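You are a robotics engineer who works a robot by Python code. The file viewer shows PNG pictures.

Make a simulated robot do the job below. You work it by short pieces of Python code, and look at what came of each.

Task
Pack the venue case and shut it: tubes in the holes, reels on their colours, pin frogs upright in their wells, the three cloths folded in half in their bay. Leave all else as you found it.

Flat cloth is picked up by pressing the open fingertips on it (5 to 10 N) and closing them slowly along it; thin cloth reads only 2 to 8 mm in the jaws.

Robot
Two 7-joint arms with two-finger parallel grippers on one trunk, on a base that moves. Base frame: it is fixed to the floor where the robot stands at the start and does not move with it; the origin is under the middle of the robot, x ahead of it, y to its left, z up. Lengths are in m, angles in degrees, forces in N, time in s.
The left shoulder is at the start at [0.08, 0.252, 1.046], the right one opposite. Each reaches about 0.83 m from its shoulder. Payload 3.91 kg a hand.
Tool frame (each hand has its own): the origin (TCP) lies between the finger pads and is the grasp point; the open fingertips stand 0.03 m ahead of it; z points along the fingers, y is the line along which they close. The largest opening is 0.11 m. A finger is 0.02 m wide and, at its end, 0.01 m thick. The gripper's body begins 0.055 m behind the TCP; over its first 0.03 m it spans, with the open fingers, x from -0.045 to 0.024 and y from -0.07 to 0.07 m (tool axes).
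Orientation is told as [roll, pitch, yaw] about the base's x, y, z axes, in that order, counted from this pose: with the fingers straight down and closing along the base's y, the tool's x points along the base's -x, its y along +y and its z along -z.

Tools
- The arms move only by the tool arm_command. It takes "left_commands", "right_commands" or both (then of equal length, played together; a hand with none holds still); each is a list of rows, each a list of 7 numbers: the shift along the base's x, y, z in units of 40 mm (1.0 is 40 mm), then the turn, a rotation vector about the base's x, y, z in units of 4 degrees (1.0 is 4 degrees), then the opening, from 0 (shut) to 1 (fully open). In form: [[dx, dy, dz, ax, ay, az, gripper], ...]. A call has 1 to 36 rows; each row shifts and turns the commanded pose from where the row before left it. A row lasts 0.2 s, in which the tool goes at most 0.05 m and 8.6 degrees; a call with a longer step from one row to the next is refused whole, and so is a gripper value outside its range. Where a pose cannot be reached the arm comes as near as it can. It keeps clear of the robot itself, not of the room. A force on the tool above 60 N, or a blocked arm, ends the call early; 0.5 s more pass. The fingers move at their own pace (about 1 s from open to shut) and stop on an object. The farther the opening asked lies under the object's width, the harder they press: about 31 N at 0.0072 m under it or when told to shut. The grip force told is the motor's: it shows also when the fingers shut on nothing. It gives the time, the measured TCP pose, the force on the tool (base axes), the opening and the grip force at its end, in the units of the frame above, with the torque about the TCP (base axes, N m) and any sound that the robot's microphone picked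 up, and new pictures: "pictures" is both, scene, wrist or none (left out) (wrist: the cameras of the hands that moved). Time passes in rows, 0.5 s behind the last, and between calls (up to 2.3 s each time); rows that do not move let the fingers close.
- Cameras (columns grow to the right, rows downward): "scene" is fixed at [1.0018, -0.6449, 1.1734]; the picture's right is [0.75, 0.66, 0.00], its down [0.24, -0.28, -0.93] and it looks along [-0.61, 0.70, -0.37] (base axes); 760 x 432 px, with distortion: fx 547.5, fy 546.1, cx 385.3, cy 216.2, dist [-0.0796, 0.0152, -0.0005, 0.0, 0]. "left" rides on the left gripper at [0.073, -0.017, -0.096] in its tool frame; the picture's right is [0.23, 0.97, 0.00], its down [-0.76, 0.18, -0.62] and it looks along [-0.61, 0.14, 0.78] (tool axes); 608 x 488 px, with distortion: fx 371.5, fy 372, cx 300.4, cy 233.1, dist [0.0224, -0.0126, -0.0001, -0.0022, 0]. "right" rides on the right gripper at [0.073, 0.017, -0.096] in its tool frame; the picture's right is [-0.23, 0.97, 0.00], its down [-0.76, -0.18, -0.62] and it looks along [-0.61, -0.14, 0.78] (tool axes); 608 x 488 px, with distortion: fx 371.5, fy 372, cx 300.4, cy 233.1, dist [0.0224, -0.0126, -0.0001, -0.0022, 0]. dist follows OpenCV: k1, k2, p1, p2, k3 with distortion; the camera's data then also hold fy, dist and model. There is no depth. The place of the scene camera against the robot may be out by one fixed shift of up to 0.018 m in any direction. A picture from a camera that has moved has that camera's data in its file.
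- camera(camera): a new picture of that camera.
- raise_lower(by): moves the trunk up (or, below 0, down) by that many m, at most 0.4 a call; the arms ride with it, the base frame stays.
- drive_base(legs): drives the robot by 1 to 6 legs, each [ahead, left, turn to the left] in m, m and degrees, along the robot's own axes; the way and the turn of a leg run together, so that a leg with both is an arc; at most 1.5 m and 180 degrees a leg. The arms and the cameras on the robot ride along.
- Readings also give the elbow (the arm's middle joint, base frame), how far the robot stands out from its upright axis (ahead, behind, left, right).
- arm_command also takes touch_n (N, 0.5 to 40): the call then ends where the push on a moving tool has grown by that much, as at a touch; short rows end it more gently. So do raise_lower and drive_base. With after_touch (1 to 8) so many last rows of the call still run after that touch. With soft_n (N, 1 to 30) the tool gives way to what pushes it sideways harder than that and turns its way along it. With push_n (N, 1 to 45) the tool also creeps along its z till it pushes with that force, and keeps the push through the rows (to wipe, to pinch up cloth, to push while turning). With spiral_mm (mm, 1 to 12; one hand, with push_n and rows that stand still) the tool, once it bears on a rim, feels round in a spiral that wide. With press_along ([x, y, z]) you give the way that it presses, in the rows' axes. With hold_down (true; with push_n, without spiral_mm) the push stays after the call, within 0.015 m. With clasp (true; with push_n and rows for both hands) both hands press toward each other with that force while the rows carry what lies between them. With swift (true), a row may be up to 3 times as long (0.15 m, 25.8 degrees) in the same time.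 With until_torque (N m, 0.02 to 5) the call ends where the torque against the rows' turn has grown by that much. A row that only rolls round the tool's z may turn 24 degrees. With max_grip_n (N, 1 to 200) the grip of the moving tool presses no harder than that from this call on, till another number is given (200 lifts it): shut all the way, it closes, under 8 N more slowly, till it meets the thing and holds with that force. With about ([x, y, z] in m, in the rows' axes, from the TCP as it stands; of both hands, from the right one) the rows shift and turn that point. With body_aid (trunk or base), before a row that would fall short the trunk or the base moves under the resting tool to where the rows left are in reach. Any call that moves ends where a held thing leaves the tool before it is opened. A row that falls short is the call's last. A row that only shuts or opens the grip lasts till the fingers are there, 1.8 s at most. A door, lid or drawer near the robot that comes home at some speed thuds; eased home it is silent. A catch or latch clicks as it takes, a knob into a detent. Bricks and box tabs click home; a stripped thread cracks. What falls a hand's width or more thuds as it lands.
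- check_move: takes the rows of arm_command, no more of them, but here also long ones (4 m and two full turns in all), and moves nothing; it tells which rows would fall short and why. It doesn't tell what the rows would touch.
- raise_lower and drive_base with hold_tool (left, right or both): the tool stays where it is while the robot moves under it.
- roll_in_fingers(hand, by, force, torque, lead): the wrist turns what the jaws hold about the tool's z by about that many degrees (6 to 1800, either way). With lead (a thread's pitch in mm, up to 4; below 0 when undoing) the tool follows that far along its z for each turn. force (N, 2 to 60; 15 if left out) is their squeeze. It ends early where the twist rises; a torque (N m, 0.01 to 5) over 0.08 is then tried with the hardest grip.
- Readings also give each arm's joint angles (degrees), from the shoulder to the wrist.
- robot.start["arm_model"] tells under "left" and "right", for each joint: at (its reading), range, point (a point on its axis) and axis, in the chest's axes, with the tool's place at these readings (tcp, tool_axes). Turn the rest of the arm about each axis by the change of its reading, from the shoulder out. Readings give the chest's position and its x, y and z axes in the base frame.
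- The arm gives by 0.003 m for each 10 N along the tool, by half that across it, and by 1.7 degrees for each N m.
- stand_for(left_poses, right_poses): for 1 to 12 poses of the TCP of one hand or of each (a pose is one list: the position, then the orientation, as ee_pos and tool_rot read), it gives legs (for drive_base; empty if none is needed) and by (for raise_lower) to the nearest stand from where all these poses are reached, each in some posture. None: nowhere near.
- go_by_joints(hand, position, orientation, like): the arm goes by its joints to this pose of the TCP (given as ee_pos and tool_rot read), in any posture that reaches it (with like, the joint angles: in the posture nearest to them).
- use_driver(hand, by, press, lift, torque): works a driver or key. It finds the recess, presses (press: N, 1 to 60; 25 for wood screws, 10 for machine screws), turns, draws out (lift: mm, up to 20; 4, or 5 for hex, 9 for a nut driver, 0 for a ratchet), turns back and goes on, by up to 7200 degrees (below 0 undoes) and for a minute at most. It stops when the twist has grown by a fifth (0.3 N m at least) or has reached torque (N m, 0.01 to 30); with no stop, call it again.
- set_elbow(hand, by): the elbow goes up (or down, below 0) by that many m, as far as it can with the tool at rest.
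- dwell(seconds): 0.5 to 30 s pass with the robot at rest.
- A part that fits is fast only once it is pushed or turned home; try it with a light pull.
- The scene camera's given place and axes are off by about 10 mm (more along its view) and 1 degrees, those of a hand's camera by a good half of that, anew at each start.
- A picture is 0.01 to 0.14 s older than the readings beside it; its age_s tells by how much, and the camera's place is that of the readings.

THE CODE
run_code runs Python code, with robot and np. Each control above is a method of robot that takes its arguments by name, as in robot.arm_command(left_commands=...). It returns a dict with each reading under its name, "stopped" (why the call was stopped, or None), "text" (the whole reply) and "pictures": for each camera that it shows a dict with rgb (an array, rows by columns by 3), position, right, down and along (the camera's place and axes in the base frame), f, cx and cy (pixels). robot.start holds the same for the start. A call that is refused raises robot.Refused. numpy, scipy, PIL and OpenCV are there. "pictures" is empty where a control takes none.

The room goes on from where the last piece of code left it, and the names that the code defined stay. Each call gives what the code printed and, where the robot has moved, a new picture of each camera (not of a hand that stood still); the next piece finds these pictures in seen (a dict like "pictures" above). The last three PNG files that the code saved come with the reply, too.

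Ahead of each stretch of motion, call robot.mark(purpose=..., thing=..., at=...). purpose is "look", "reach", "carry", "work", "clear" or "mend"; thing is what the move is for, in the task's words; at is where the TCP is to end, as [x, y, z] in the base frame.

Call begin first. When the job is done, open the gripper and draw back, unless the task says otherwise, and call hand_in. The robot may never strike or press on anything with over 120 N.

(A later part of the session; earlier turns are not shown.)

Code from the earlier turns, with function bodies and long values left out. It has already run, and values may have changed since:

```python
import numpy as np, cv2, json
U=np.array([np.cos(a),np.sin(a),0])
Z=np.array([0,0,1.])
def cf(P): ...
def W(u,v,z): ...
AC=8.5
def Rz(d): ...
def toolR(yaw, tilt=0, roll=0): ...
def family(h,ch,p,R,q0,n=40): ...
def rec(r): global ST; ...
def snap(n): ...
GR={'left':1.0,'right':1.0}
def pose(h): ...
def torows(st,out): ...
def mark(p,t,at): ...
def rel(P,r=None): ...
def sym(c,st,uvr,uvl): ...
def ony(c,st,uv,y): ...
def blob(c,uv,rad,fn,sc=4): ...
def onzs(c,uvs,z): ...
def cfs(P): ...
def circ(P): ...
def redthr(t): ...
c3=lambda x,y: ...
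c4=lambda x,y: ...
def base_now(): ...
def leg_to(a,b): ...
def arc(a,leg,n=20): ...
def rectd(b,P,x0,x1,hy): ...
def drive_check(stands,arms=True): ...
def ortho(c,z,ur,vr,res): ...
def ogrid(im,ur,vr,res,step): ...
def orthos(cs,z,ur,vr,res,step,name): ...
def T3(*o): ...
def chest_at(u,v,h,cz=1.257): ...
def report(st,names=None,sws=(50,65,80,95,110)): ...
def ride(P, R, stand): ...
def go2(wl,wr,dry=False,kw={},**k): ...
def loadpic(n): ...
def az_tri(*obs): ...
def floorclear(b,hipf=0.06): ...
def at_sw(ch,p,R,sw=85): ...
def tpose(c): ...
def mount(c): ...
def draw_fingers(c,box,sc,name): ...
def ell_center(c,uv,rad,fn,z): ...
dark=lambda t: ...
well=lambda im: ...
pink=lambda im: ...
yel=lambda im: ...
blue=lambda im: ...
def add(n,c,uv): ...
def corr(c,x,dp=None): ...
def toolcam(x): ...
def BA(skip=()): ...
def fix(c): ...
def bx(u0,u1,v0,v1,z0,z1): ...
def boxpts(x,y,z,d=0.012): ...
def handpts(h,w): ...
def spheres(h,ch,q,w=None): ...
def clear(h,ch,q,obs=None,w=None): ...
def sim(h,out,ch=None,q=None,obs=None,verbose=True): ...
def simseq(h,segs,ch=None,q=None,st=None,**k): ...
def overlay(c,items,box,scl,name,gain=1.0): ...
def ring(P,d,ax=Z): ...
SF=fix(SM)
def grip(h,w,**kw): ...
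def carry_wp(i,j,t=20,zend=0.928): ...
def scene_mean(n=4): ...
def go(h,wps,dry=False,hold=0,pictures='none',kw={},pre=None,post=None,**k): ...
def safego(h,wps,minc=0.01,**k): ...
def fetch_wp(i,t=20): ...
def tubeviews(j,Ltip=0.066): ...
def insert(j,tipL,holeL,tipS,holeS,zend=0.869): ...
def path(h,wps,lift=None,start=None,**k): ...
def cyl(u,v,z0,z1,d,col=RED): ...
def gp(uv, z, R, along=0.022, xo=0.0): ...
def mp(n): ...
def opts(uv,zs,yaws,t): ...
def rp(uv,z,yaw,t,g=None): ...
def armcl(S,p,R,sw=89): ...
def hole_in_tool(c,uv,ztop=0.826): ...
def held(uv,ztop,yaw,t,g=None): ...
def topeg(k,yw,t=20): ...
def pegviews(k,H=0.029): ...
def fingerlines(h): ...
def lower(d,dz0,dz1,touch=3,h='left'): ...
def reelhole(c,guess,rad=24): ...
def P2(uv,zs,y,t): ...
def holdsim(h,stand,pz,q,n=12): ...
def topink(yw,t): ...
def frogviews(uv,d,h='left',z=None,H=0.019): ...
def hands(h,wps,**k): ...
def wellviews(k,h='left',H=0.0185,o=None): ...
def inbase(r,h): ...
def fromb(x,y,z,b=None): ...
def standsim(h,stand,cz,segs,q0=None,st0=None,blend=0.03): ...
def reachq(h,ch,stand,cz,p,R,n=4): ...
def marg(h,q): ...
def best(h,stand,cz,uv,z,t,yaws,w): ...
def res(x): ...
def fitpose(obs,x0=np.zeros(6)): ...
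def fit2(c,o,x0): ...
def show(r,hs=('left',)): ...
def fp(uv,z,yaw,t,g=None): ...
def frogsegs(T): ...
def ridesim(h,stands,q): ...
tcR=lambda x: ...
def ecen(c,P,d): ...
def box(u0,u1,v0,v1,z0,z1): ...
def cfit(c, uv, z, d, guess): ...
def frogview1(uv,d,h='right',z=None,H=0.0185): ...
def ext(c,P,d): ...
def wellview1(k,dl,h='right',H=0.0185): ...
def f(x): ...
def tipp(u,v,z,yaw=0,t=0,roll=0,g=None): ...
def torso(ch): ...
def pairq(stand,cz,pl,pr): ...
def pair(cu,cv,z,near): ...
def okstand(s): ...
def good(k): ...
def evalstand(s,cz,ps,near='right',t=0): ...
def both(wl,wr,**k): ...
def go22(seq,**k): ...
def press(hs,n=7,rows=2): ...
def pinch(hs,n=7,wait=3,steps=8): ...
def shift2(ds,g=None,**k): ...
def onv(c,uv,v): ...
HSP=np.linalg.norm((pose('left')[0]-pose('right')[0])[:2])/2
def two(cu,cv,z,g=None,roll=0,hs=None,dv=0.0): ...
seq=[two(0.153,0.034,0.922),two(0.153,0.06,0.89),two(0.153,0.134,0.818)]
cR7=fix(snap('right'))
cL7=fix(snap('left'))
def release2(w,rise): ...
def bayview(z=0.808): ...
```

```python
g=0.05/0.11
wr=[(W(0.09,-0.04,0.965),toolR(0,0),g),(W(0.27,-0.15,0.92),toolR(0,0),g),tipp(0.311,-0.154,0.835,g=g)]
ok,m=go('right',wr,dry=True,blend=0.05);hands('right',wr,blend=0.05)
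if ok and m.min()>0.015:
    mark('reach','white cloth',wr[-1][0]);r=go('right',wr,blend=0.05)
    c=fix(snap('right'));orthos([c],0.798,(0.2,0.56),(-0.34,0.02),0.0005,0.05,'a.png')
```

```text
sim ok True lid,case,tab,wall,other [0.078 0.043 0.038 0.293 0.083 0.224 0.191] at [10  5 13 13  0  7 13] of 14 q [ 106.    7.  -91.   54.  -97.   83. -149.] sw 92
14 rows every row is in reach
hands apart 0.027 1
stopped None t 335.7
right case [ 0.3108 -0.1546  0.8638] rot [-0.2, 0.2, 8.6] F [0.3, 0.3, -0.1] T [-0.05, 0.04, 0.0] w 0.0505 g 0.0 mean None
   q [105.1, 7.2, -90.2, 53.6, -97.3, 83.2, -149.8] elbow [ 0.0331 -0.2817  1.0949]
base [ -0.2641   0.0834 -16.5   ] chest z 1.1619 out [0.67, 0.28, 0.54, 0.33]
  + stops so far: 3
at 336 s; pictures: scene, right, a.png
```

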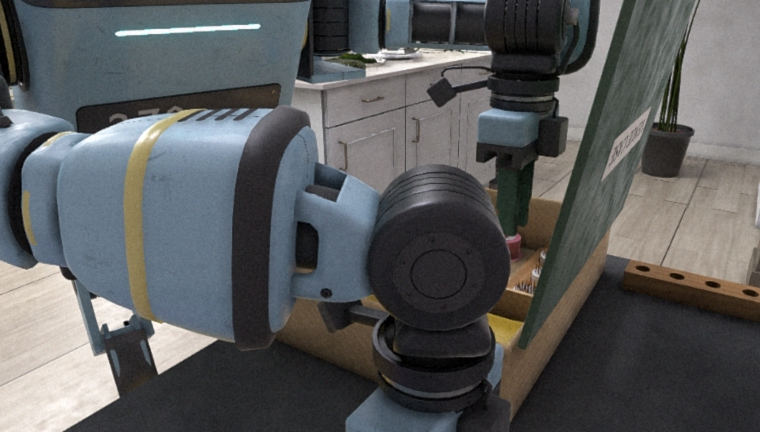

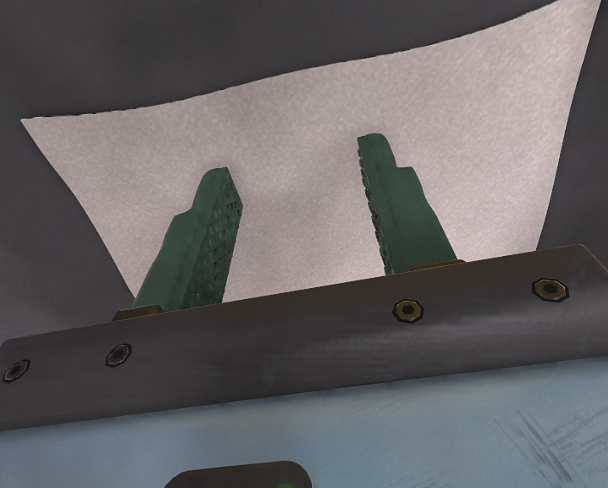

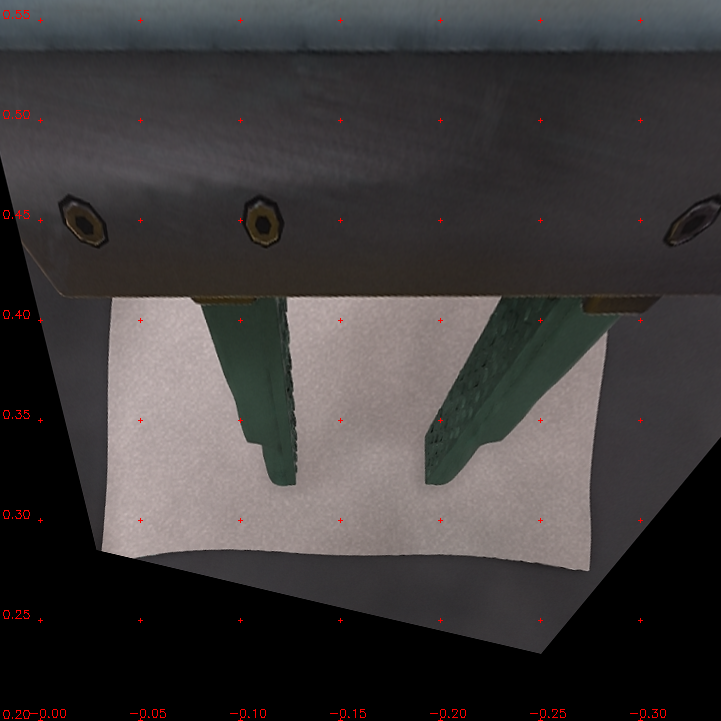

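```python
wr=[tipp(0.315,-0.154,0.803,0,0,0.3,g=g)]
mark('reach','white cloth',wr[-1][0]);r0=go('right',wr,vmax=0.02)
r=press(('right',),n=8,rows=4)
def share(h,r0,r):
    dT=Rz(-AC)@(np.array(r[h+'_ft_torque'])-r0[h+'_ft_torque']);dF=Rz(-AC)@(np.array(r[h+'_wrist_force'])-r0[h+'_wrist_force'])
    print(h,'load at v offset',((dT[0]-0.03*dF[1])/dF[2]).round(4),'F',dF.round(1))
share('right',r0,r)
```

```text
stopped None t 337.0
right case [ 0.3158 -0.1534  0.8334] rot [0.3, 0.0, 8.3] F [0.1, 0.5, 0.2] T [-0.09, 0.02, 0.01] w 0.0505 g 0.1 mean None
   q [102.5, 4.8, -90.8, 48.3, -98.0, 80.1, -152.2] elbow [ 0.034  -0.2677  1.0798]
base [ -0.2641   0.0834 -16.5   ] chest z 1.1619 out [0.68, 0.28, 0.54, 0.32]
  + stops so far: 3
stopped None t 338.0
right case [ 0.3153 -0.1535  0.8287] rot [0.0, 0.0, 8.2] F [-0.9, -0.8, 8.6] T [-0.18, 0.07, -0.02] w 0.0505 g 0.1 mean [-0.28, -0.19, 4.63]
   q [102.1, 4.5, -91.0, 47.6, -98.3, 79.8, -152.4] elbow [ 0.0341 -0.2658  1.077 ]
base [ -0.2641   0.0834 -16.5   ] chest z 1.1622 out [0.68, 0.28, 0.54, 0.32]
  + stops so far: 3
right load at v offset -0.0057 F [-1.2 -1.1  8.4]
at 338 s; pictures: scene, right
```

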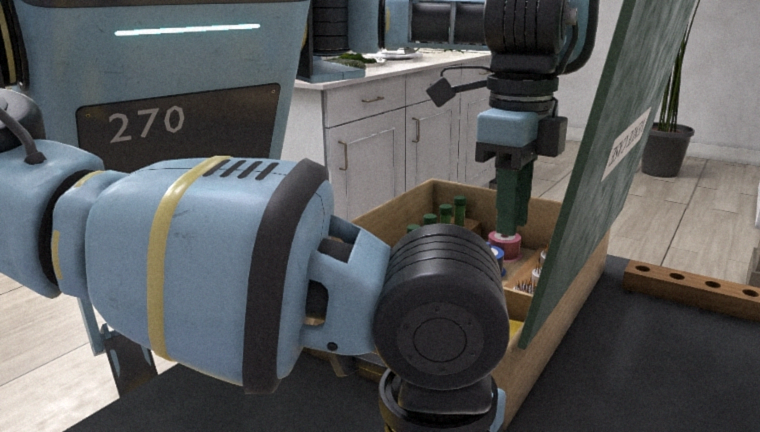

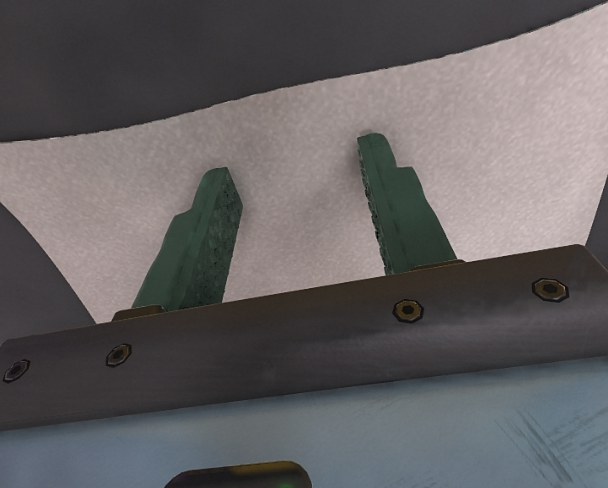

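```python
def pinch(hs,n=8,wait=0):
    ws=[0.043,0.036,0.028,0.02,0.013,0,0]
    a={h+'_commands':[[0,0,0,0,0,0,GR[h]]]*wait+[[0,0,0,0,0,0,x/0.11] for x in ws] for h in hs}
    r=rec(robot.arm_command(**a,push_n=n,pictures='none'))
    for h in hs: GR[h]=0.0
    show(r,hs);return r
mark('work','white cloth',pose('right')[0]);r=pinch(('right',))
c=fix(snap('right'));orthos([c],0.798,(0.2,0.46),(-0.34,0.02),0.0005,0.05,'a.png')
```

```text
stopped None t 345.4
right case [ 0.316  -0.1548  0.8288] rot [0.0, 0.0, 8.0] F [0.5, -2.7, 8.0] T [-0.15, 0.03, 0.02] w 0.0027 g 5.9 mean [0.56, -2.52, 7.96]
   q [102.1, 4.5, -91.0, 47.3, -98.3, 79.8, -152.5] elbow [ 0.0341 -0.2658  1.077 ]
base [ -0.2641   0.0834 -16.5   ] chest z 1.1621 out [0.68, 0.28, 0.54, 0.32]
  + stops so far: 3
at 345 s; pictures: scene, right, a.png
```

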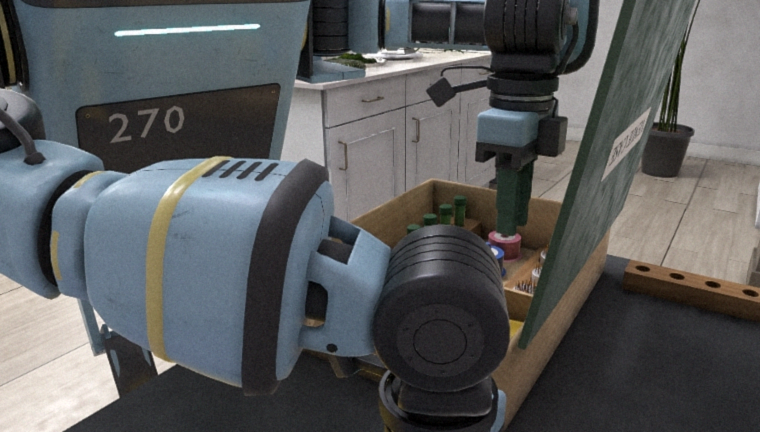

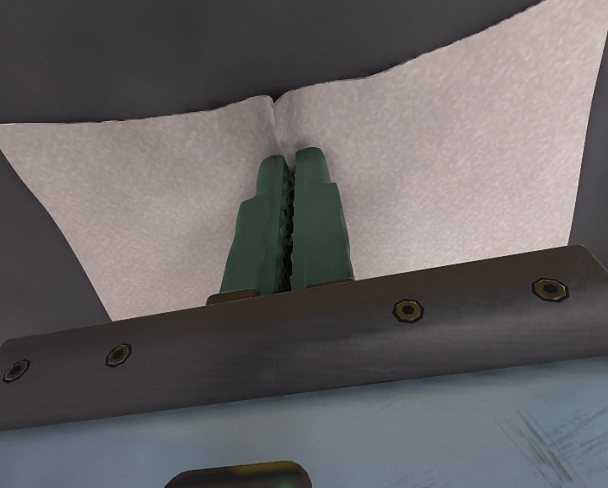

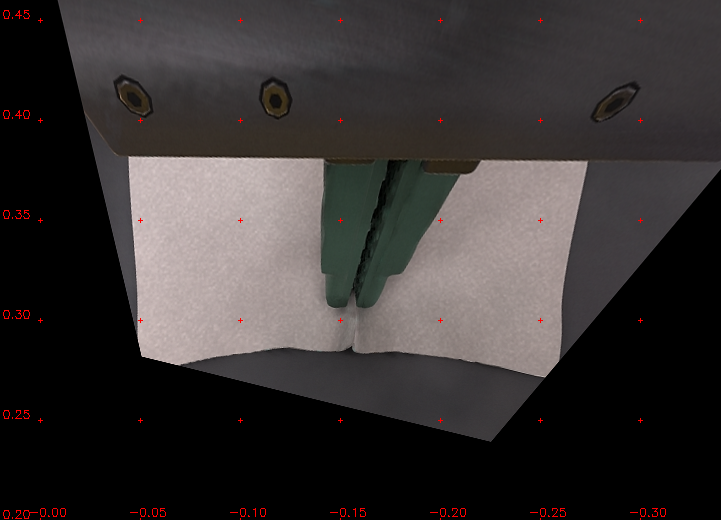

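```python
r=rec(robot.arm_command(right_commands=[[0,0,0,0,0,0,0]]*2,pictures='none',max_grip_n=28));show(r,('right',))
```

```text
stopped None t 345.9
right case [ 0.316  -0.1548  0.8288] rot [0.0, 0.0, 8.0] F [0.6, -2.8, 8.0] T [-0.14, 0.04, 0.01] w 0.0027 g 5.3 mean [0.61, -2.84, 7.93]
   q [102.1, 4.5, -91.0, 47.3, -98.3, 79.8, -152.5] elbow [ 0.0341 -0.2658  1.077 ]
base [ -0.2641   0.0834 -16.5   ] chest z 1.1621 out [0.68, 0.28, 0.54, 0.32]
  + stops so far: 3
at 346 s; pictures: scene
```

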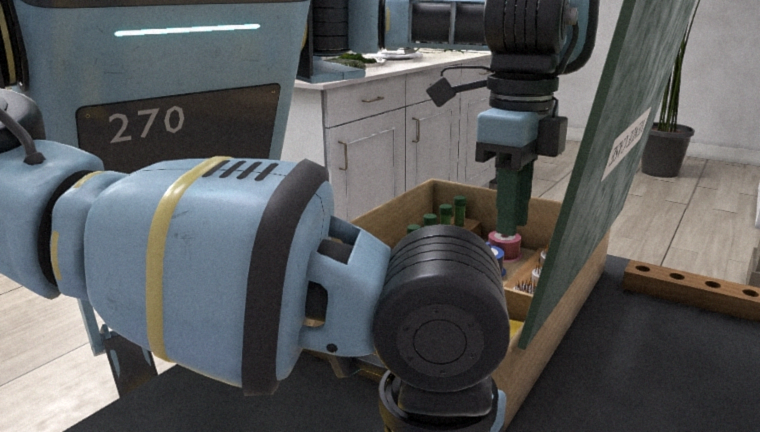

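```python
def reshut(h):
    r=rec(robot.arm_command(**{h+'_commands':[[0,0,0,0,0,0,0.004/0.11],[0,0,0,0,0,0,0],[0,0,0,0,0,0,0]]},pictures='none',max_grip_n=200));show(r,(h,));return r
r=reshut('right')
```

```text
stopped None t 347.3
right case [ 0.316  -0.1548  0.8292] rot [0.0, 0.0, 8.1] F [-0.1, 0.3, 0.1] T [-0.06, -0.02, 0.0] w 0.002 g 31.6 mean [0.1, 0.16, 0.46]
   q [102.2, 4.6, -91.1, 47.7, -98.3, 79.8, -152.3] elbow [ 0.0344 -0.267   1.078 ]
base [ -0.2641   0.0834 -16.5   ] chest z 1.1618 out [0.68, 0.28, 0.54, 0.32]
  + stops so far: 3
at 347 s; pictures: scene
```

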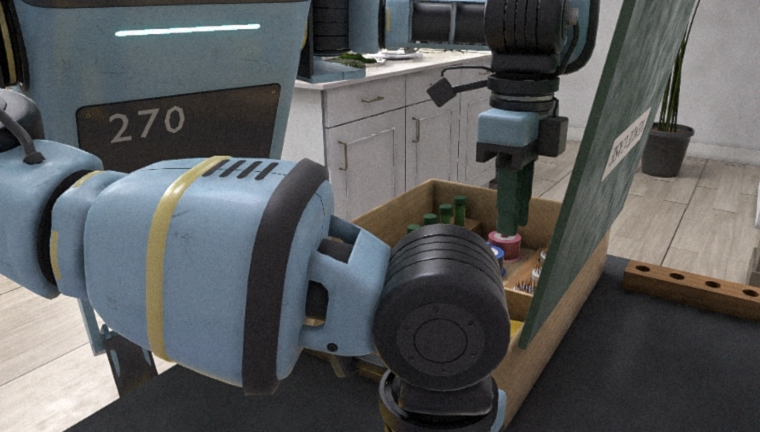

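```python
p0,R0=pose('right')
wr=[(p0+Z*0.008-U*0.01,toolR(0,0),0),tipp(0.016,-0.156,0.807,g=0)]
ok,m=go('right',wr,dry=True,blend=0.005,vmax=0.02)
mark('carry','white cloth',wr[-1][0]);r=go('right',wr,blend=0.005,vmax=0.02)
c=fix(snap('right'));orthos([c,dict(SF,rgb=scene_mean(3)['rgb']),fix(snap('left'))],0.798,(-0.06,0.3),(-0.34,0.02),0.0007,0.05,'a.png')
```

```text
sim ok True lid,case,tab,wall,other [0.084 0.086 0.008 0.296 0.266 0.133 0.203] at [ 0  0  0  0  0 16  0] of 17 q [  98.   42.  -98.  131. -112.   84. -105.] sw 92
17 rows every row is in reach
stopped None t 351.2
right case [ 0.0161 -0.1546  0.8325] rot [0.4, 0.0, 8.6] F [0.6, 0.3, 0.0] T [-0.03, 0.04, 0.0] w 0.002 g 31.3 mean None
   q [96.8, 42.1, -97.6, 130.6, -113.3, 83.8, -106.0] elbow [-0.0937 -0.4407  1.066 ]
base [ -0.2641   0.0834 -16.5   ] chest z 1.1618 out [0.52, 0.28, 0.54, 0.52]
  + stops so far: 3
at 351 s; pictures: scene, right, a.png
```

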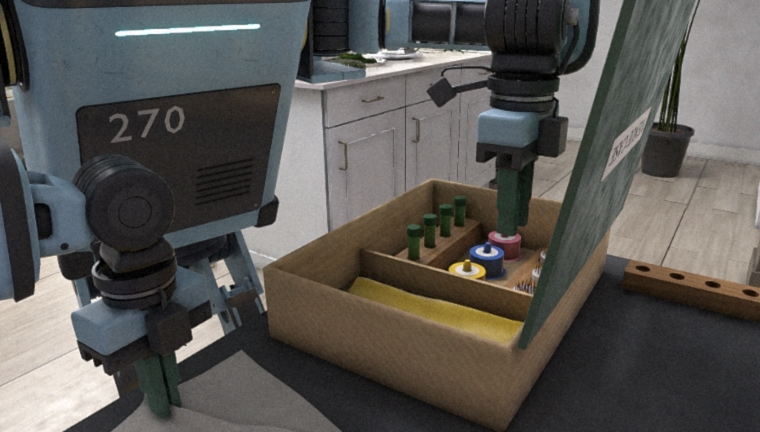

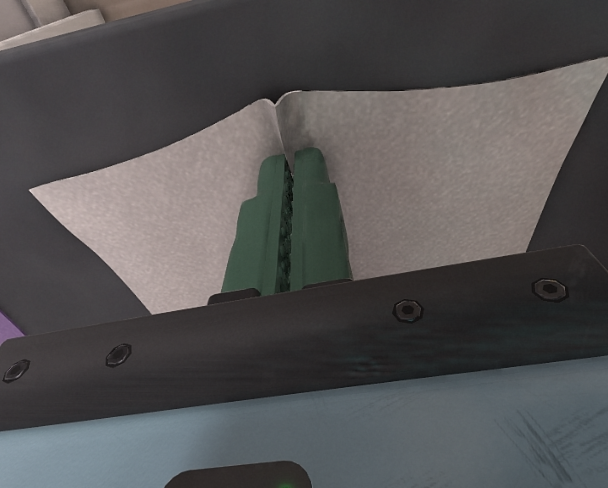

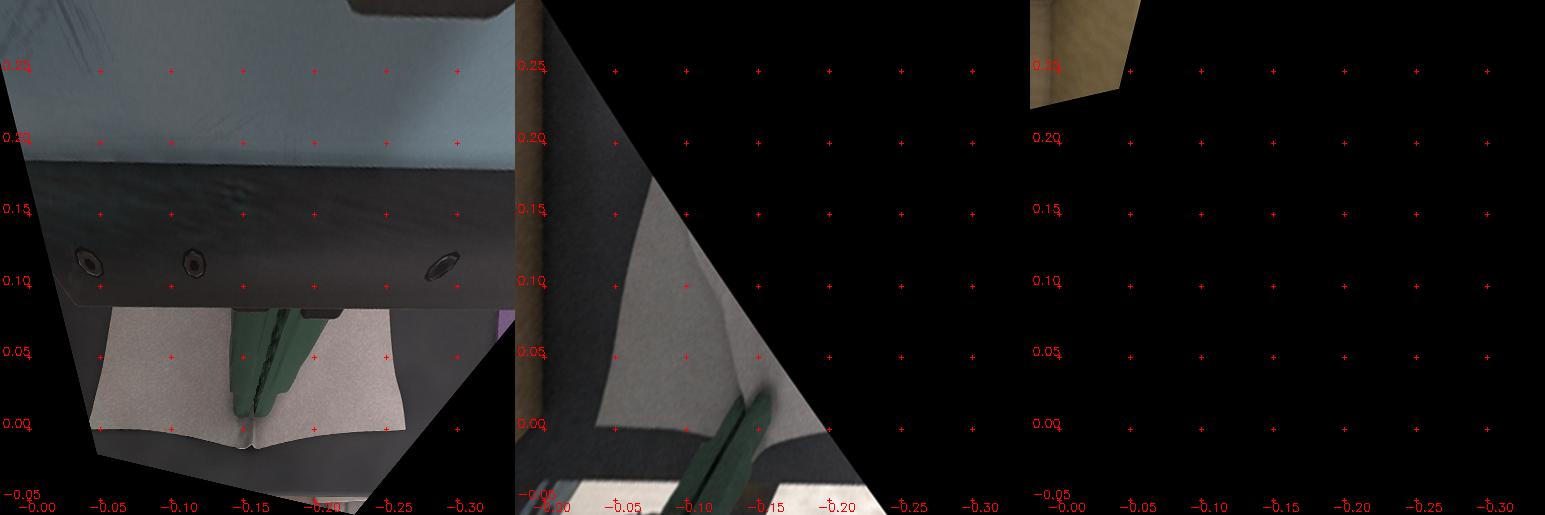

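```python
g=0.06/0.11
wl=[(W(0.225,0.0,0.975),toolR(0,0),g),tipp(0.2,-0.15,0.90,g=g),tipp(0.198,-0.156,0.865,g=g)]
ok,m=go('left',wl,dry=True,blend=0.04);hands('left',wl,blend=0.04)
if ok and m.min()>0.015:
    mark('reach','white cloth',wl[-1][0]);r=go('left',wl,blend=0.04)
    cL9=fix(snap('left'));orthos([cL9],0.798,(0.08,0.3),(-0.3,-0.02),0.0003,0.02,'a.png')
```

```text
sim ok True lid,case,tab,wall,other [0.041 0.043 0.068 0.302 0.1   0.332 0.251] at [ 0  5 10  0  0  0  9] of 11 q [107.  -6. -90.  65.  82. -87.  88.] sw 95
11 rows every row is in reach
hands apart 0.035 9
stopped None t 353.8
left case [ 0.1987 -0.1563  0.8949] rot [0.0, 0.3, 8.6] F [0.3, 0.0, 0.5] T [0.01, 0.05, 0.01] w 0.0602 g 0.0 mean None
   q [106.6, -6.6, -90.1, 64.2, 82.2, -87.1, 87.6] elbow [0.1569 0.1488 1.1048]
base [ -0.2641   0.0835 -16.5   ] chest z 1.1617 out [0.56, 0.28, 0.31, 0.52]
  + stops so far: 3
at 354 s; pictures: scene, left, a.png
```

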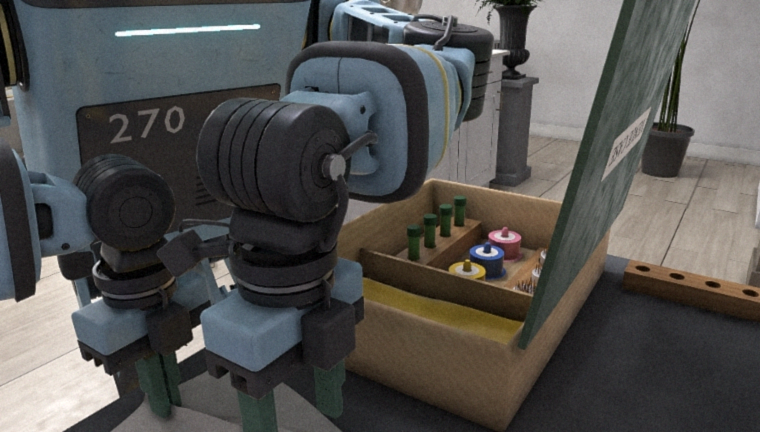

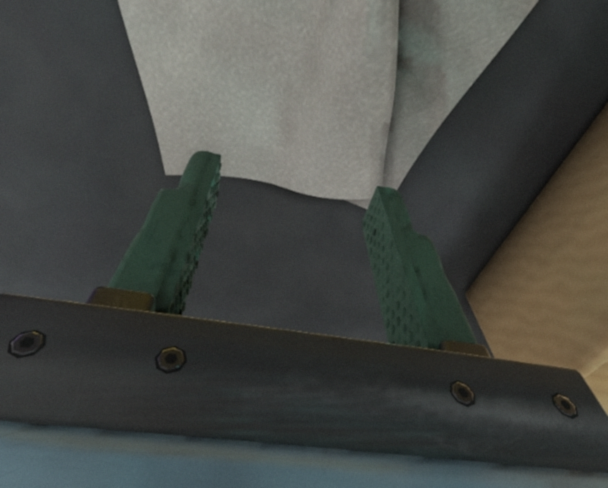

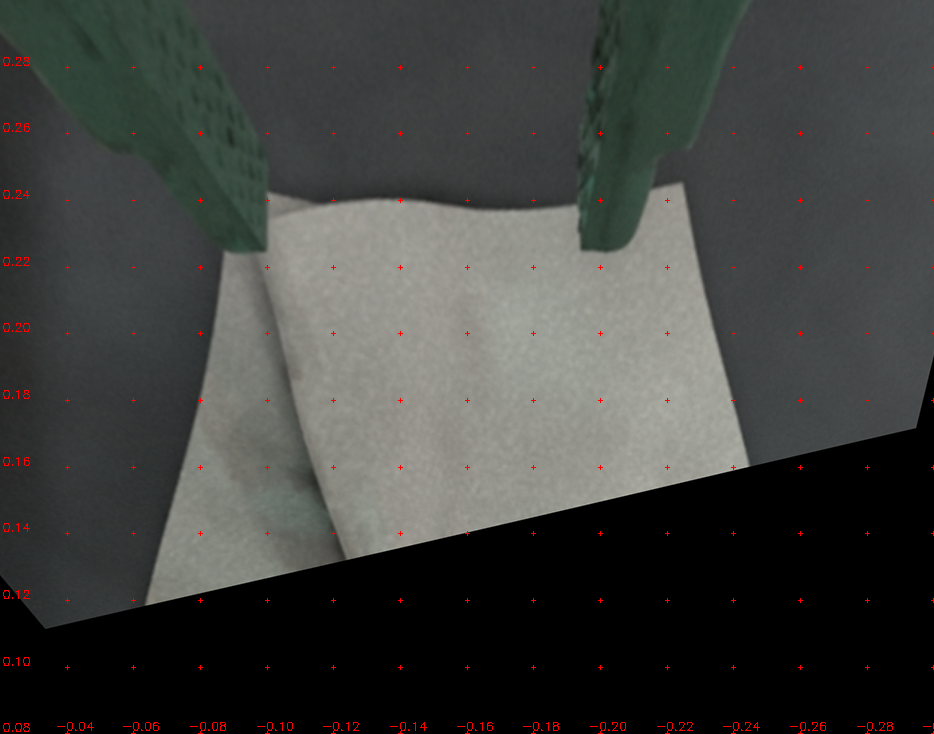

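```python
g=0.03/0.11
wl=[tipp(0.2,-0.188,0.83,g=g),tipp(0.2,-0.19,0.802,0,0,0.4,g=g)]
ok,m=go('left',wl,dry=True,blend=0.01,vmax=0.02)
end=tipp(0.181,-0.268,0.80,-8,0,0.4,g=g);ok2,m=go('left',wl+[end],dry=True,blend=0.002,vmax=0.02);hands('left',wl+[end],blend=0.002)
if ok and ok2:
    mark('mend','white cloth',end[0]);r=go('left',wl,blend=0.01,vmax=0.02)
    r=press(('left',),n=5,rows=2)
```

```text
sim ok True lid,case,tab,wall,other [0.09  0.107 0.005 0.372 0.161 0.347 0.241] at [0 5 5 0 5 5 2] of 6 q [101. -17. -93.  45.  80. -81.  80.] sw 96
6 rows every row is in reach
sim ok False lid,case,tab,wall,other [ 0.017  0.028 -0.015  0.267  0.165  0.348  0.227] at [7 9 8 7 4 3 6] of 10 q [ 99. -23. -90.   2.  81. -77.  45.] sw -84
10 rows left hand would fall short: row 5, 6, 7, 8, 9, 10 (row 5: the arm would meet the robot's body; short by 0.003 m and 0.0 degrees; no clear posture reaches the last pose from here; it does with the base 0.071 m ahead and -0.071 to the left; it does with the tool turned by [-21.0, -21.0, 0.0] degrees about the base axes; with body_aid the robot looks for a place from which the rows are in reach)
hands apart 0.04 2
at 354 s; pictures: scene
```

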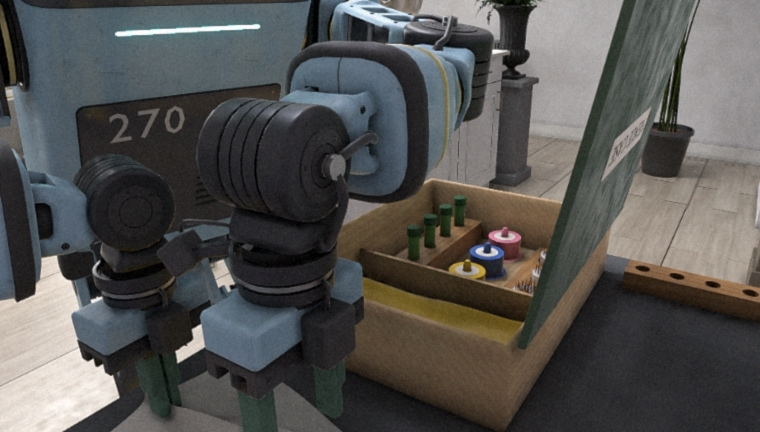

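```python
def rideall(wps,stand): return [(*ride(w[0],w[1],stand),w[2] if len(w)>2 else None) for w in wps]
def try2(wl,wr,stand):
    a={}
    for h,wps in (('left',wl),('right',wr)):
        wps=rideall(wps,stand);st=pose(h);a[h+'_commands']=torows(st,[(w[0],w[1],GR[h]) for w in wps])
    print(stand,floorclear(stand).round(3),robot.check_move(**a)['text'][:330])
PL,PR=pose('left'),pose('right');pinchL=tipp(0.196,-0.19,0.80,-10)
for s_ in ((-0.255,0.0,-20),(-0.25,0.01,-26),(-0.27,-0.01,-24),(-0.26,-0.02,-28)):
    try2([PL,wl[-1],end,tipp(0.19,-0.23,0.83,-9),pinchL,tipp(0.196,-0.16,0.96)],[PR]*5+[tipp(0.016,-0.155,0.96)],s_)
```

```text
(-0.255, 0.0, -20) [0.908 0.378 0.094] every row is in reach
(-0.25, 0.01, -26) [0.899 0.387 0.074] every row is in reach
(-0.27, -0.01, -24) [0.917 0.36  0.099] every row is in reach
(-0.26, -0.02, -28) [0.928 0.366 0.08 ] every row is in reach
at 354 s; pictures: scene
```

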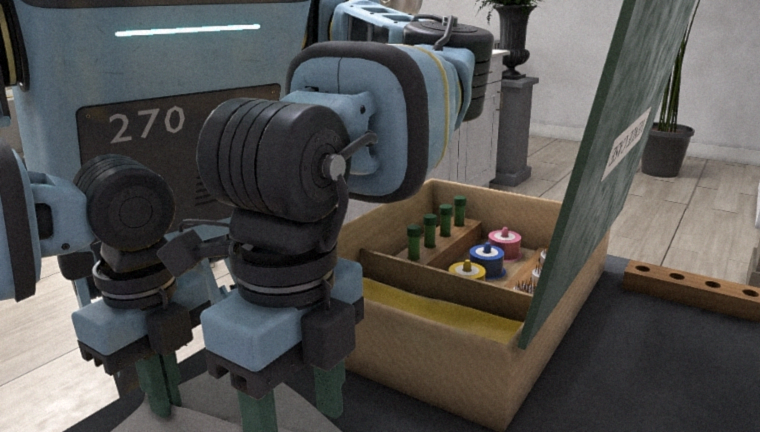

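```python
B1,B2,B3=two(0.153,0.04,1.022),two(0.153,0.03,0.94),two(0.153,0.144,0.817)
for s_ in ((-0.25,0.02,-19),(-0.25,0.01,-16),(-0.24,0.02,-16),(-0.245,0.0,-12),(-0.235,0.03,-18),(-0.255,0.0,-20)):
    try2([PL,wl[-1],end,tipp(0.19,-0.23,0.83,-9),pinchL,tipp(0.196,-0.16,0.96),B1[0],B2[0],B3[0]],[PR]*5+[tipp(0.016,-0.155,0.96),B1[1],B2[1],B3[1]],s_)
```

```text
(-0.25, 0.02, -19) [0.889 0.391 0.091] right hand would fall short: row 9 (row 9: the arm would meet the robot's body; short by 0.083 m and 0.0 degrees; no clear posture reaches the last pose from here; it does with the base 0.071 m ahead and 0.071 to the left; it does with the tool turned by [15.0, 3.0, 0.0] degrees about the base axes; with body_aid the robot looks
(-0.25, 0.01, -16) [0.899 0.387 0.099] right hand would fall short: row 9 (row 9: the arm would meet the robot's body; short by 0.072 m and 0.0 degrees; no clear posture reaches the last pose from here; it does with the base 0.071 m ahead and 0.071 to the left; it does with the tool turned by [15.0, 2.0, 0.0] degrees about the base axes; with body_aid the robot looks
(-0.24, 0.02, -16) [0.89  0.4   0.089] left hand would fall short: row 3 (row 3: the arm would meet the robot's body; short by 0.005 m and 1.0 degrees; another posture of the arm reaches the last pose; with body_aid the robot looks for a place from which the rows are in reach)
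right hand would fall short: row 9 (row 9: the arm would meet the robot's body; short by 0.
(-0.245, 0.0, -12) [0.91  0.387 0.105] left hand would fall short: row 3 (row 3: the arm would meet the robot's body; short by 0.014 m and 1.0 degrees; another posture of the arm reaches the last pose; with body_aid the robot looks for a place from which the rows are in reach)
right hand would fall short: row 9 (row 9: the arm would meet the robot's body; short by 0.
(-0.235, 0.03, -18) [0.881 0.409 0.079] right hand would fall short: row 9 (row 9: the arm would meet the robot's body; short by 0.042 m and 0.0 degrees; no clear posture reaches the last pose from here; it does with the base 0.071 m ahead and 0.071 to the left; it does with the tool turned by [9.0, 12.0, 0.0] degrees about the base axes; with body_aid the robot looks
(-0.255, 0.0, -20) [0.908 0.378 0.094] right hand would fall short: row 9 (row 9: the arm would meet the robot's body; short by 0.124 m and 0.0 degrees; no clear posture reaches the last pose from here; it does with the base 0.0 m ahead and 0.1 to the left; it does with the tool turned by [29.0, 6.0, 0.0] degrees about the base axes; with body_aid the robot looks for
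at 354 s; pictures: scene
```

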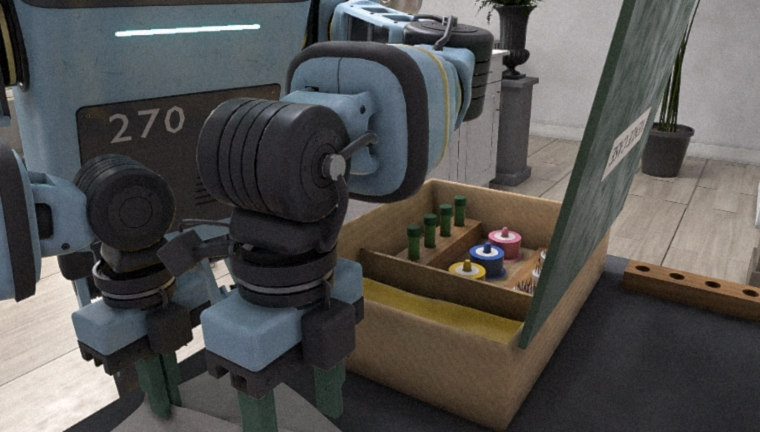

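```python
C2=(-0.252,0.01,-20)
mark('mend','white cloth',pose('left')[0])
r=rec(robot.drive_base(legs=[[float(x) for x in leg_to(base_now(),C2)]],hold_tool='both'));show(r,('left','right'))
ok,m=go('left',wl+[end],dry=True,blend=0.002,vmax=0.02)
if ok:
    mark('mend','white cloth',end[0]);r0=go('left',wl,blend=0.01,vmax=0.02)
    r=press(('left',),n=5,rows=2);share('left',r0,r)
```

```text
stopped None t 356.2
left case [ 0.1991 -0.1541  0.8953] rot [0.0, 0.0, 8.4] F [0.0, 0.2, 0.3] T [-0.02, 0.0, 0.01] w 0.0602 g 0.1 mean None
   q [106.4, 12.5, -90.5, 90.5, 81.3, -87.6, 98.2] elbow [0.2146 0.1544 1.102 ]
right case [ 0.0168 -0.1521  0.8328] rot [0.1, 0.0, 8.4] F [0.3, 0.1, -0.2] T [-0.02, 0.02, -0.01] w 0.002 g 31.1 mean None
   q [95.8, 24.9, -98.0, 127.3, -113.8, 88.0, -95.9] elbow [-0.0425 -0.4543  1.0451]
base [ -0.2486   0.0109 -20.2   ] chest z 1.1618 out [0.53, 0.28, 0.35, 0.43]
  + stops so far: 3
sim ok True lid,case,tab,wall,other [0.056 0.105 0.003 0.322 0.167 0.292 0.227] at [0 4 9 0 4 9 9] of 10 q [101. -11. -94.  58.  78. -82.  82.] sw 96
10 rows every row is in reach
stopped None t 357.8
left case [ 0.1998 -0.1903  0.8323] rot [0.5, -0.1, 8.4] F [0.2, 0.3, 0.4] T [-0.04, 0.03, 0.0] w 0.0302 g 0.1 mean None
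   q [100.7, 4.8, -93.2, 78.0, 76.6, -83.2, 94.4] elbow [0.1944 0.1139 1.0679]
base [ -0.2485   0.0108 -20.2   ] chest z 1.1618 out [0.54, 0.28, 0.32, 0.43]
  + stops so far: 3
stopped None t 358.5
left case [ 0.2    -0.1902  0.8298] rot [0.4, -0.2, 8.4] F [0.3, 1.4, 4.7] T [-0.1, 0.02, 0.01] w 0.0302 g 0.0 mean [0.23, 0.61, 1.72]
   q [100.4, 4.7, -93.3, 77.8, 76.3, -83.0, 94.4] elbow [0.1943 0.1138 1.0659]
base [ -0.2485   0.0108 -20.1   ] chest z 1.1619 out [0.54, 0.28, 0.32, 0.43]
  + stops so far: 3
left load at v offset -0.0216 F [0.3 1.1 4.3]
at 359 s; pictures: scene, left
```

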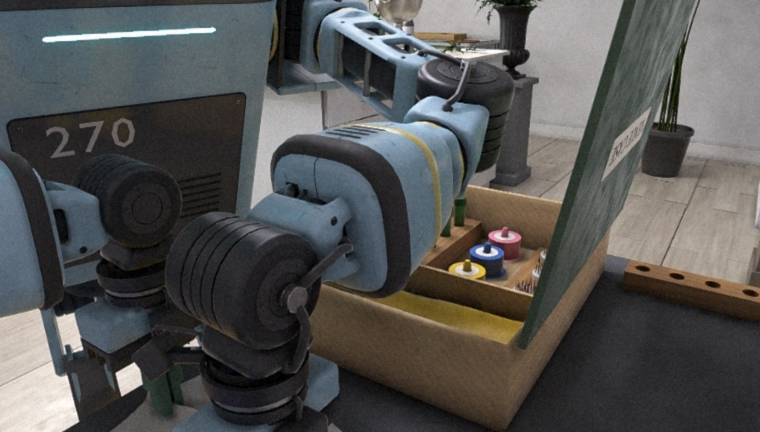

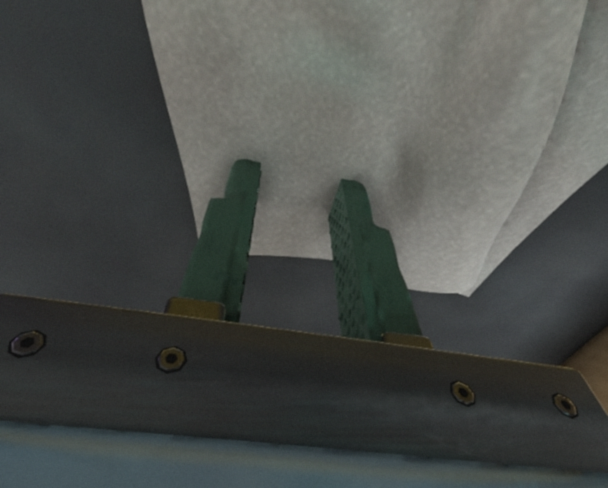

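```python
pc=cf(pose('right')[0]);pl=cf(pose('left')[0]);rad=np.hypot(*(pl-pc)[:2]);a0=np.degrees(np.arctan2(*(pl-pc)[[1,0]]))
ws=[tipp(pc[0]+rad*np.cos(np.radians(a0+d)),pc[1]+rad*np.sin(np.radians(a0+d)),pl[2]-0.03,d*0.8,0,0.2,g=GR['left']) for d in (-8,-16,-24)]
ok,m=go('left',ws,dry=True,vmax=0.01,blend=0.01);hands('left',ws,blend=0.01)
if ok:
    mark('mend','white cloth',ws[-1][0]);r=go('left',ws,vmax=0.01,blend=0.01,kw=dict(push_n=4))
    cL10=fix(snap('left'));orthos([cL10,fix(snap('right'))],0.798,(-0.04,0.3),(-0.38,-0.02),0.0005,0.02,'a.png')
```

```text
sim ok True lid,case,tab,wall,other [0.067 0.102 0.003 0.35  0.164 0.298 0.238] at [0 0 0 0 0 9 5] of 10 q [100.  -9. -94.  63.  78. -82.  74.] sw 96
10 rows every row is in reach
hands apart 0.03 4
stopped None t 361.0
left case [ 0.1701 -0.2604  0.8295] rot [0.4, 0.1, -10.8] F [1.4, 4.0, 5.2] T [-0.09, 0.06, 0.02] w 0.0297 g 0.0 mean None
   q [99.8, -8.9, -93.0, 62.8, 76.6, -83.1, 73.8] elbow [0.1572 0.0425 1.066 ]
base [ -0.2485   0.0108 -20.1   ] chest z 1.1618 out [0.54, 0.28, 0.32, 0.43]
  + stops so far: 3
at 361 s; pictures: scene, left, a.png
```

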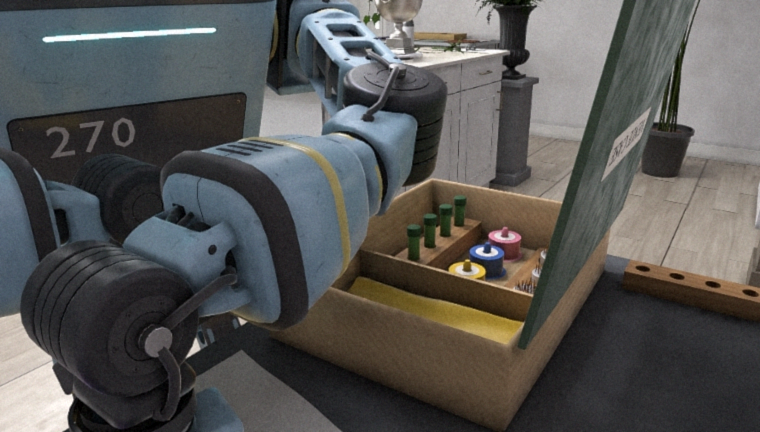

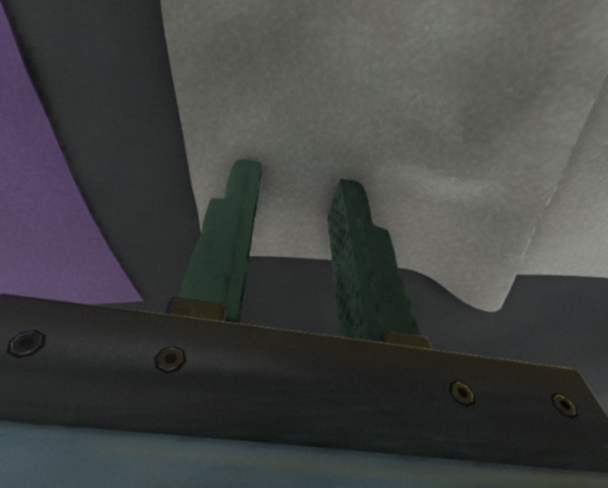

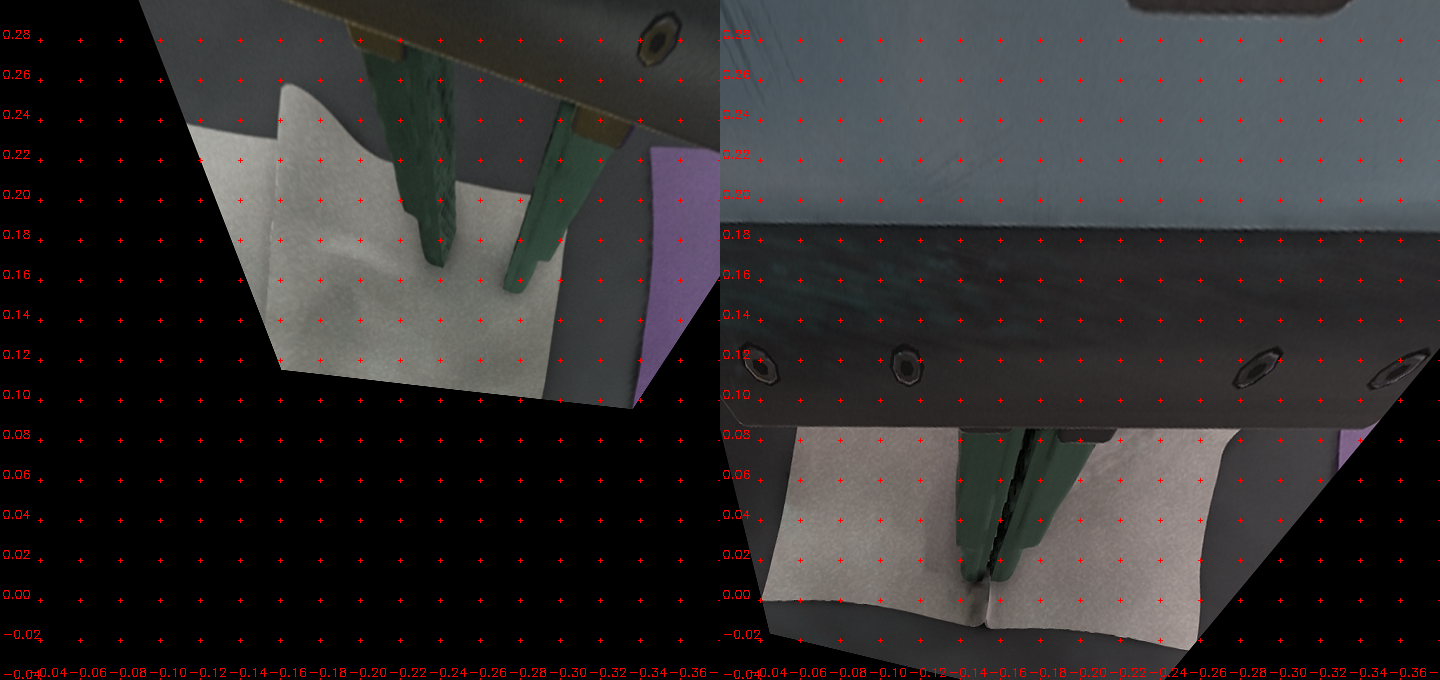

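```python
ws=[tipp(pc[0]+rad*np.cos(np.radians(a0+d)),pc[1]+rad*np.sin(np.radians(a0+d)),pl[2]-0.0303,-21,0,0.2,g=GR['left']) for d in (-31.5,)]
g=0.05/0.11
w2=[tipp(0.157,-0.277,0.825,-21,g=0.33),tipp(0.188,-0.21,0.86,-15,g=g)]
ok,m=go('left',ws+w2,dry=True,vmax=0.02,blend=0.003);hands('left',ws+w2,blend=0.003)
if ok:
    mark('mend','white cloth',ws[-1][0]);r=go('left',ws,vmax=0.008,kw=dict(push_n=4))
    mark('reach','white cloth',w2[-1][0]);r=go('left',w2,vmax=0.025,blend=0.01)
    cL10=fix(snap('left'));orthos([cL10,dict(SF,rgb=scene_mean(3)['rgb'])],0.798,(-0.04,0.3),(-0.38,-0.02),0.0005,0.02,'a.png')
```

```text
sim ok True lid,case,tab,wall,other [0.072 0.118 0.002 0.351 0.183 0.28  0.227] at [8 1 0 8 0 1 6] of 9 q [105.   2. -89.  79.  80. -88.  82.] sw 97
9 rows every row is in reach
hands apart 0.015 1
stopped None t 362.4
left case [ 0.1533 -0.2805  0.8296] rot [0.2, 0.1, -12.0] F [1.9, 4.2, 5.9] T [-0.04, 0.06, 0.01] w 0.0297 g 0.0 mean None
   q [99.3, -13.1, -92.7, 59.0, 76.2, -83.1, 72.8] elbow [0.1424 0.0234 1.0651]
base [ -0.2485   0.0108 -20.1   ] chest z 1.1618 out [0.53, 0.28, 0.32, 0.43]
  + stops so far: 3
stopped None t 364.2
left case [ 0.1862 -0.2105  0.8893] rot [-0.3, -0.1, -6.7] F [0.2, 0.2, 0.4] T [-0.02, 0.03, 0.0] w 0.049 g 0.1 mean None
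   q [104.2, 2.4, -88.5, 79.4, 78.9, -88.7, 81.9] elbow [0.1941 0.0989 1.0899]
base [ -0.2485   0.0108 -20.2   ] chest z 1.1617 out [0.54, 0.28, 0.31, 0.43]
  + stops so far: 3
at 364 s; pictures: scene, left, a.png
```

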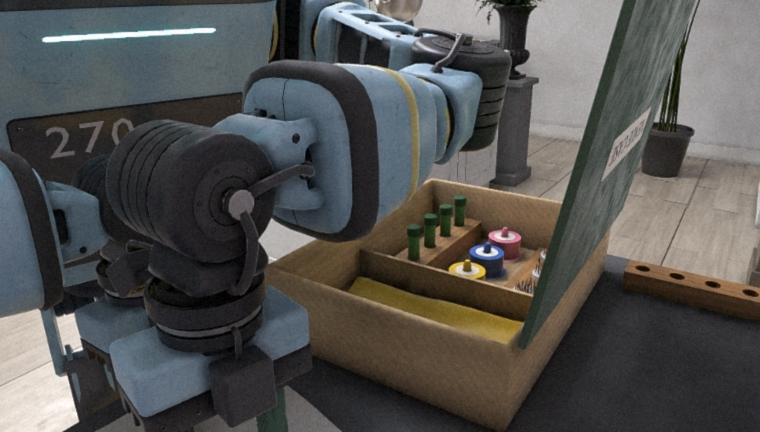

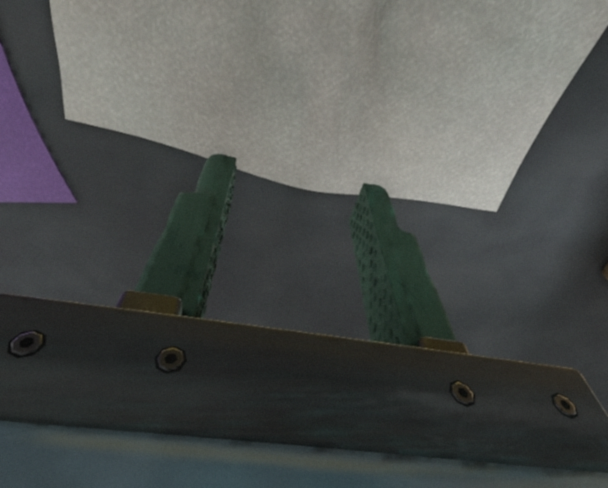

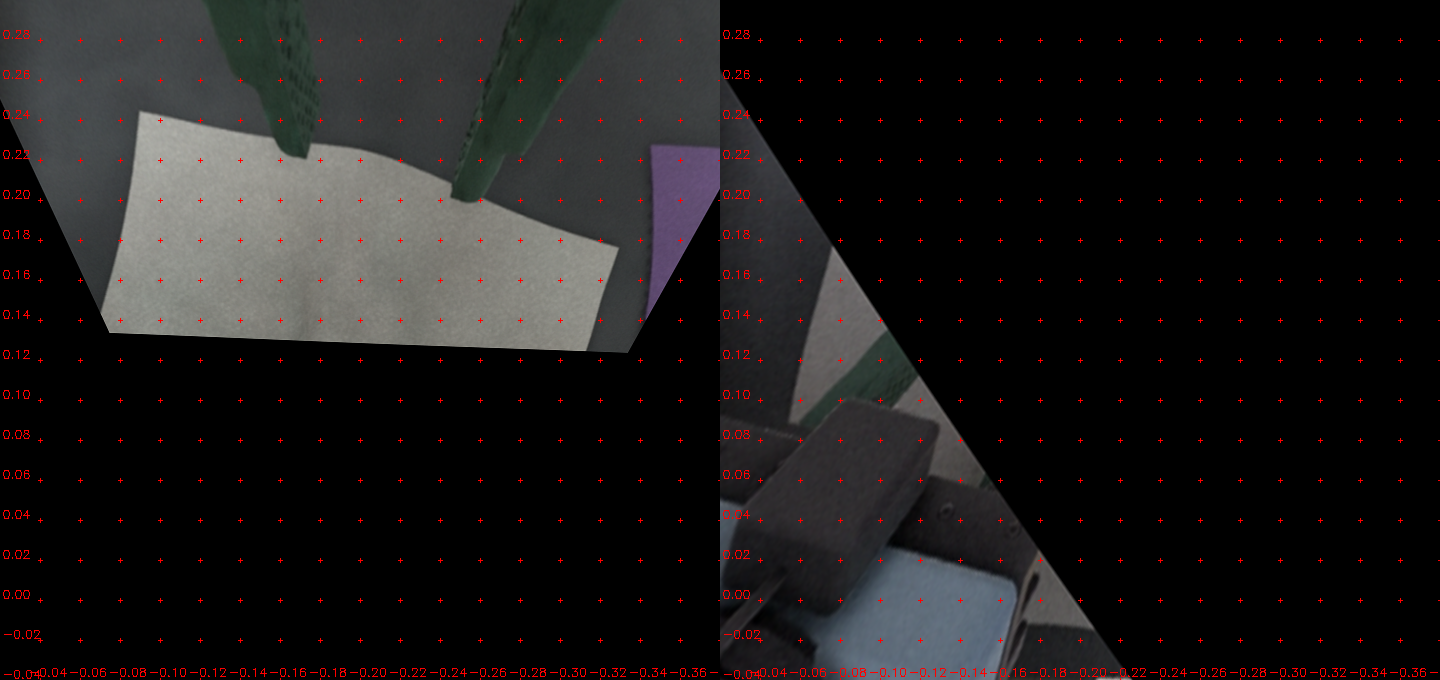

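```python
wl=[tipp(0.19,-0.2025,0.83,-15.5,0,0.1,g=g),tipp(0.19,-0.2025,0.8025,-15.5,0,0.1,g=g)]
mark('reach','white cloth',wl[-1][0]);r0=go('left',wl,vmax=0.022,blend=0.005)
r=press(('left',),n=8,rows=4);share('left',r0,r)
```

```text
stopped None t 365.6
left case [ 0.19   -0.2029  0.8321] rot [-0.2, 0.0, -7.2] F [0.4, 0.0, 0.2] T [0.0, 0.07, 0.01] w 0.049 g 0.1 mean None
   q [99.0, 2.9, -91.1, 77.0, 74.7, -84.3, 79.3] elbow [0.1887 0.1046 1.0591]
base [ -0.2485   0.0108 -20.2   ] chest z 1.1618 out [0.54, 0.28, 0.31, 0.43]
  + stops so far: 3
stopped None t 366.6
left case [ 0.1902 -0.2033  0.8297] rot [0.1, 0.1, -7.2] F [0.0, 2.2, 9.4] T [-0.04, 0.1, 0.0] w 0.049 g 0.1 mean [0.1, 1.2, 6.44]
   q [98.7, 2.5, -91.2, 76.3, 74.5, -84.4, 79.0] elbow [0.1878 0.1027 1.0579]
base [ -0.2485   0.0108 -20.1   ] chest z 1.1617 out [0.54, 0.28, 0.31, 0.43]
  + stops so far: 3
left load at v offset -0.0111 F [-0.1  2.2  9.2]
at 367 s; pictures: scene, left
```

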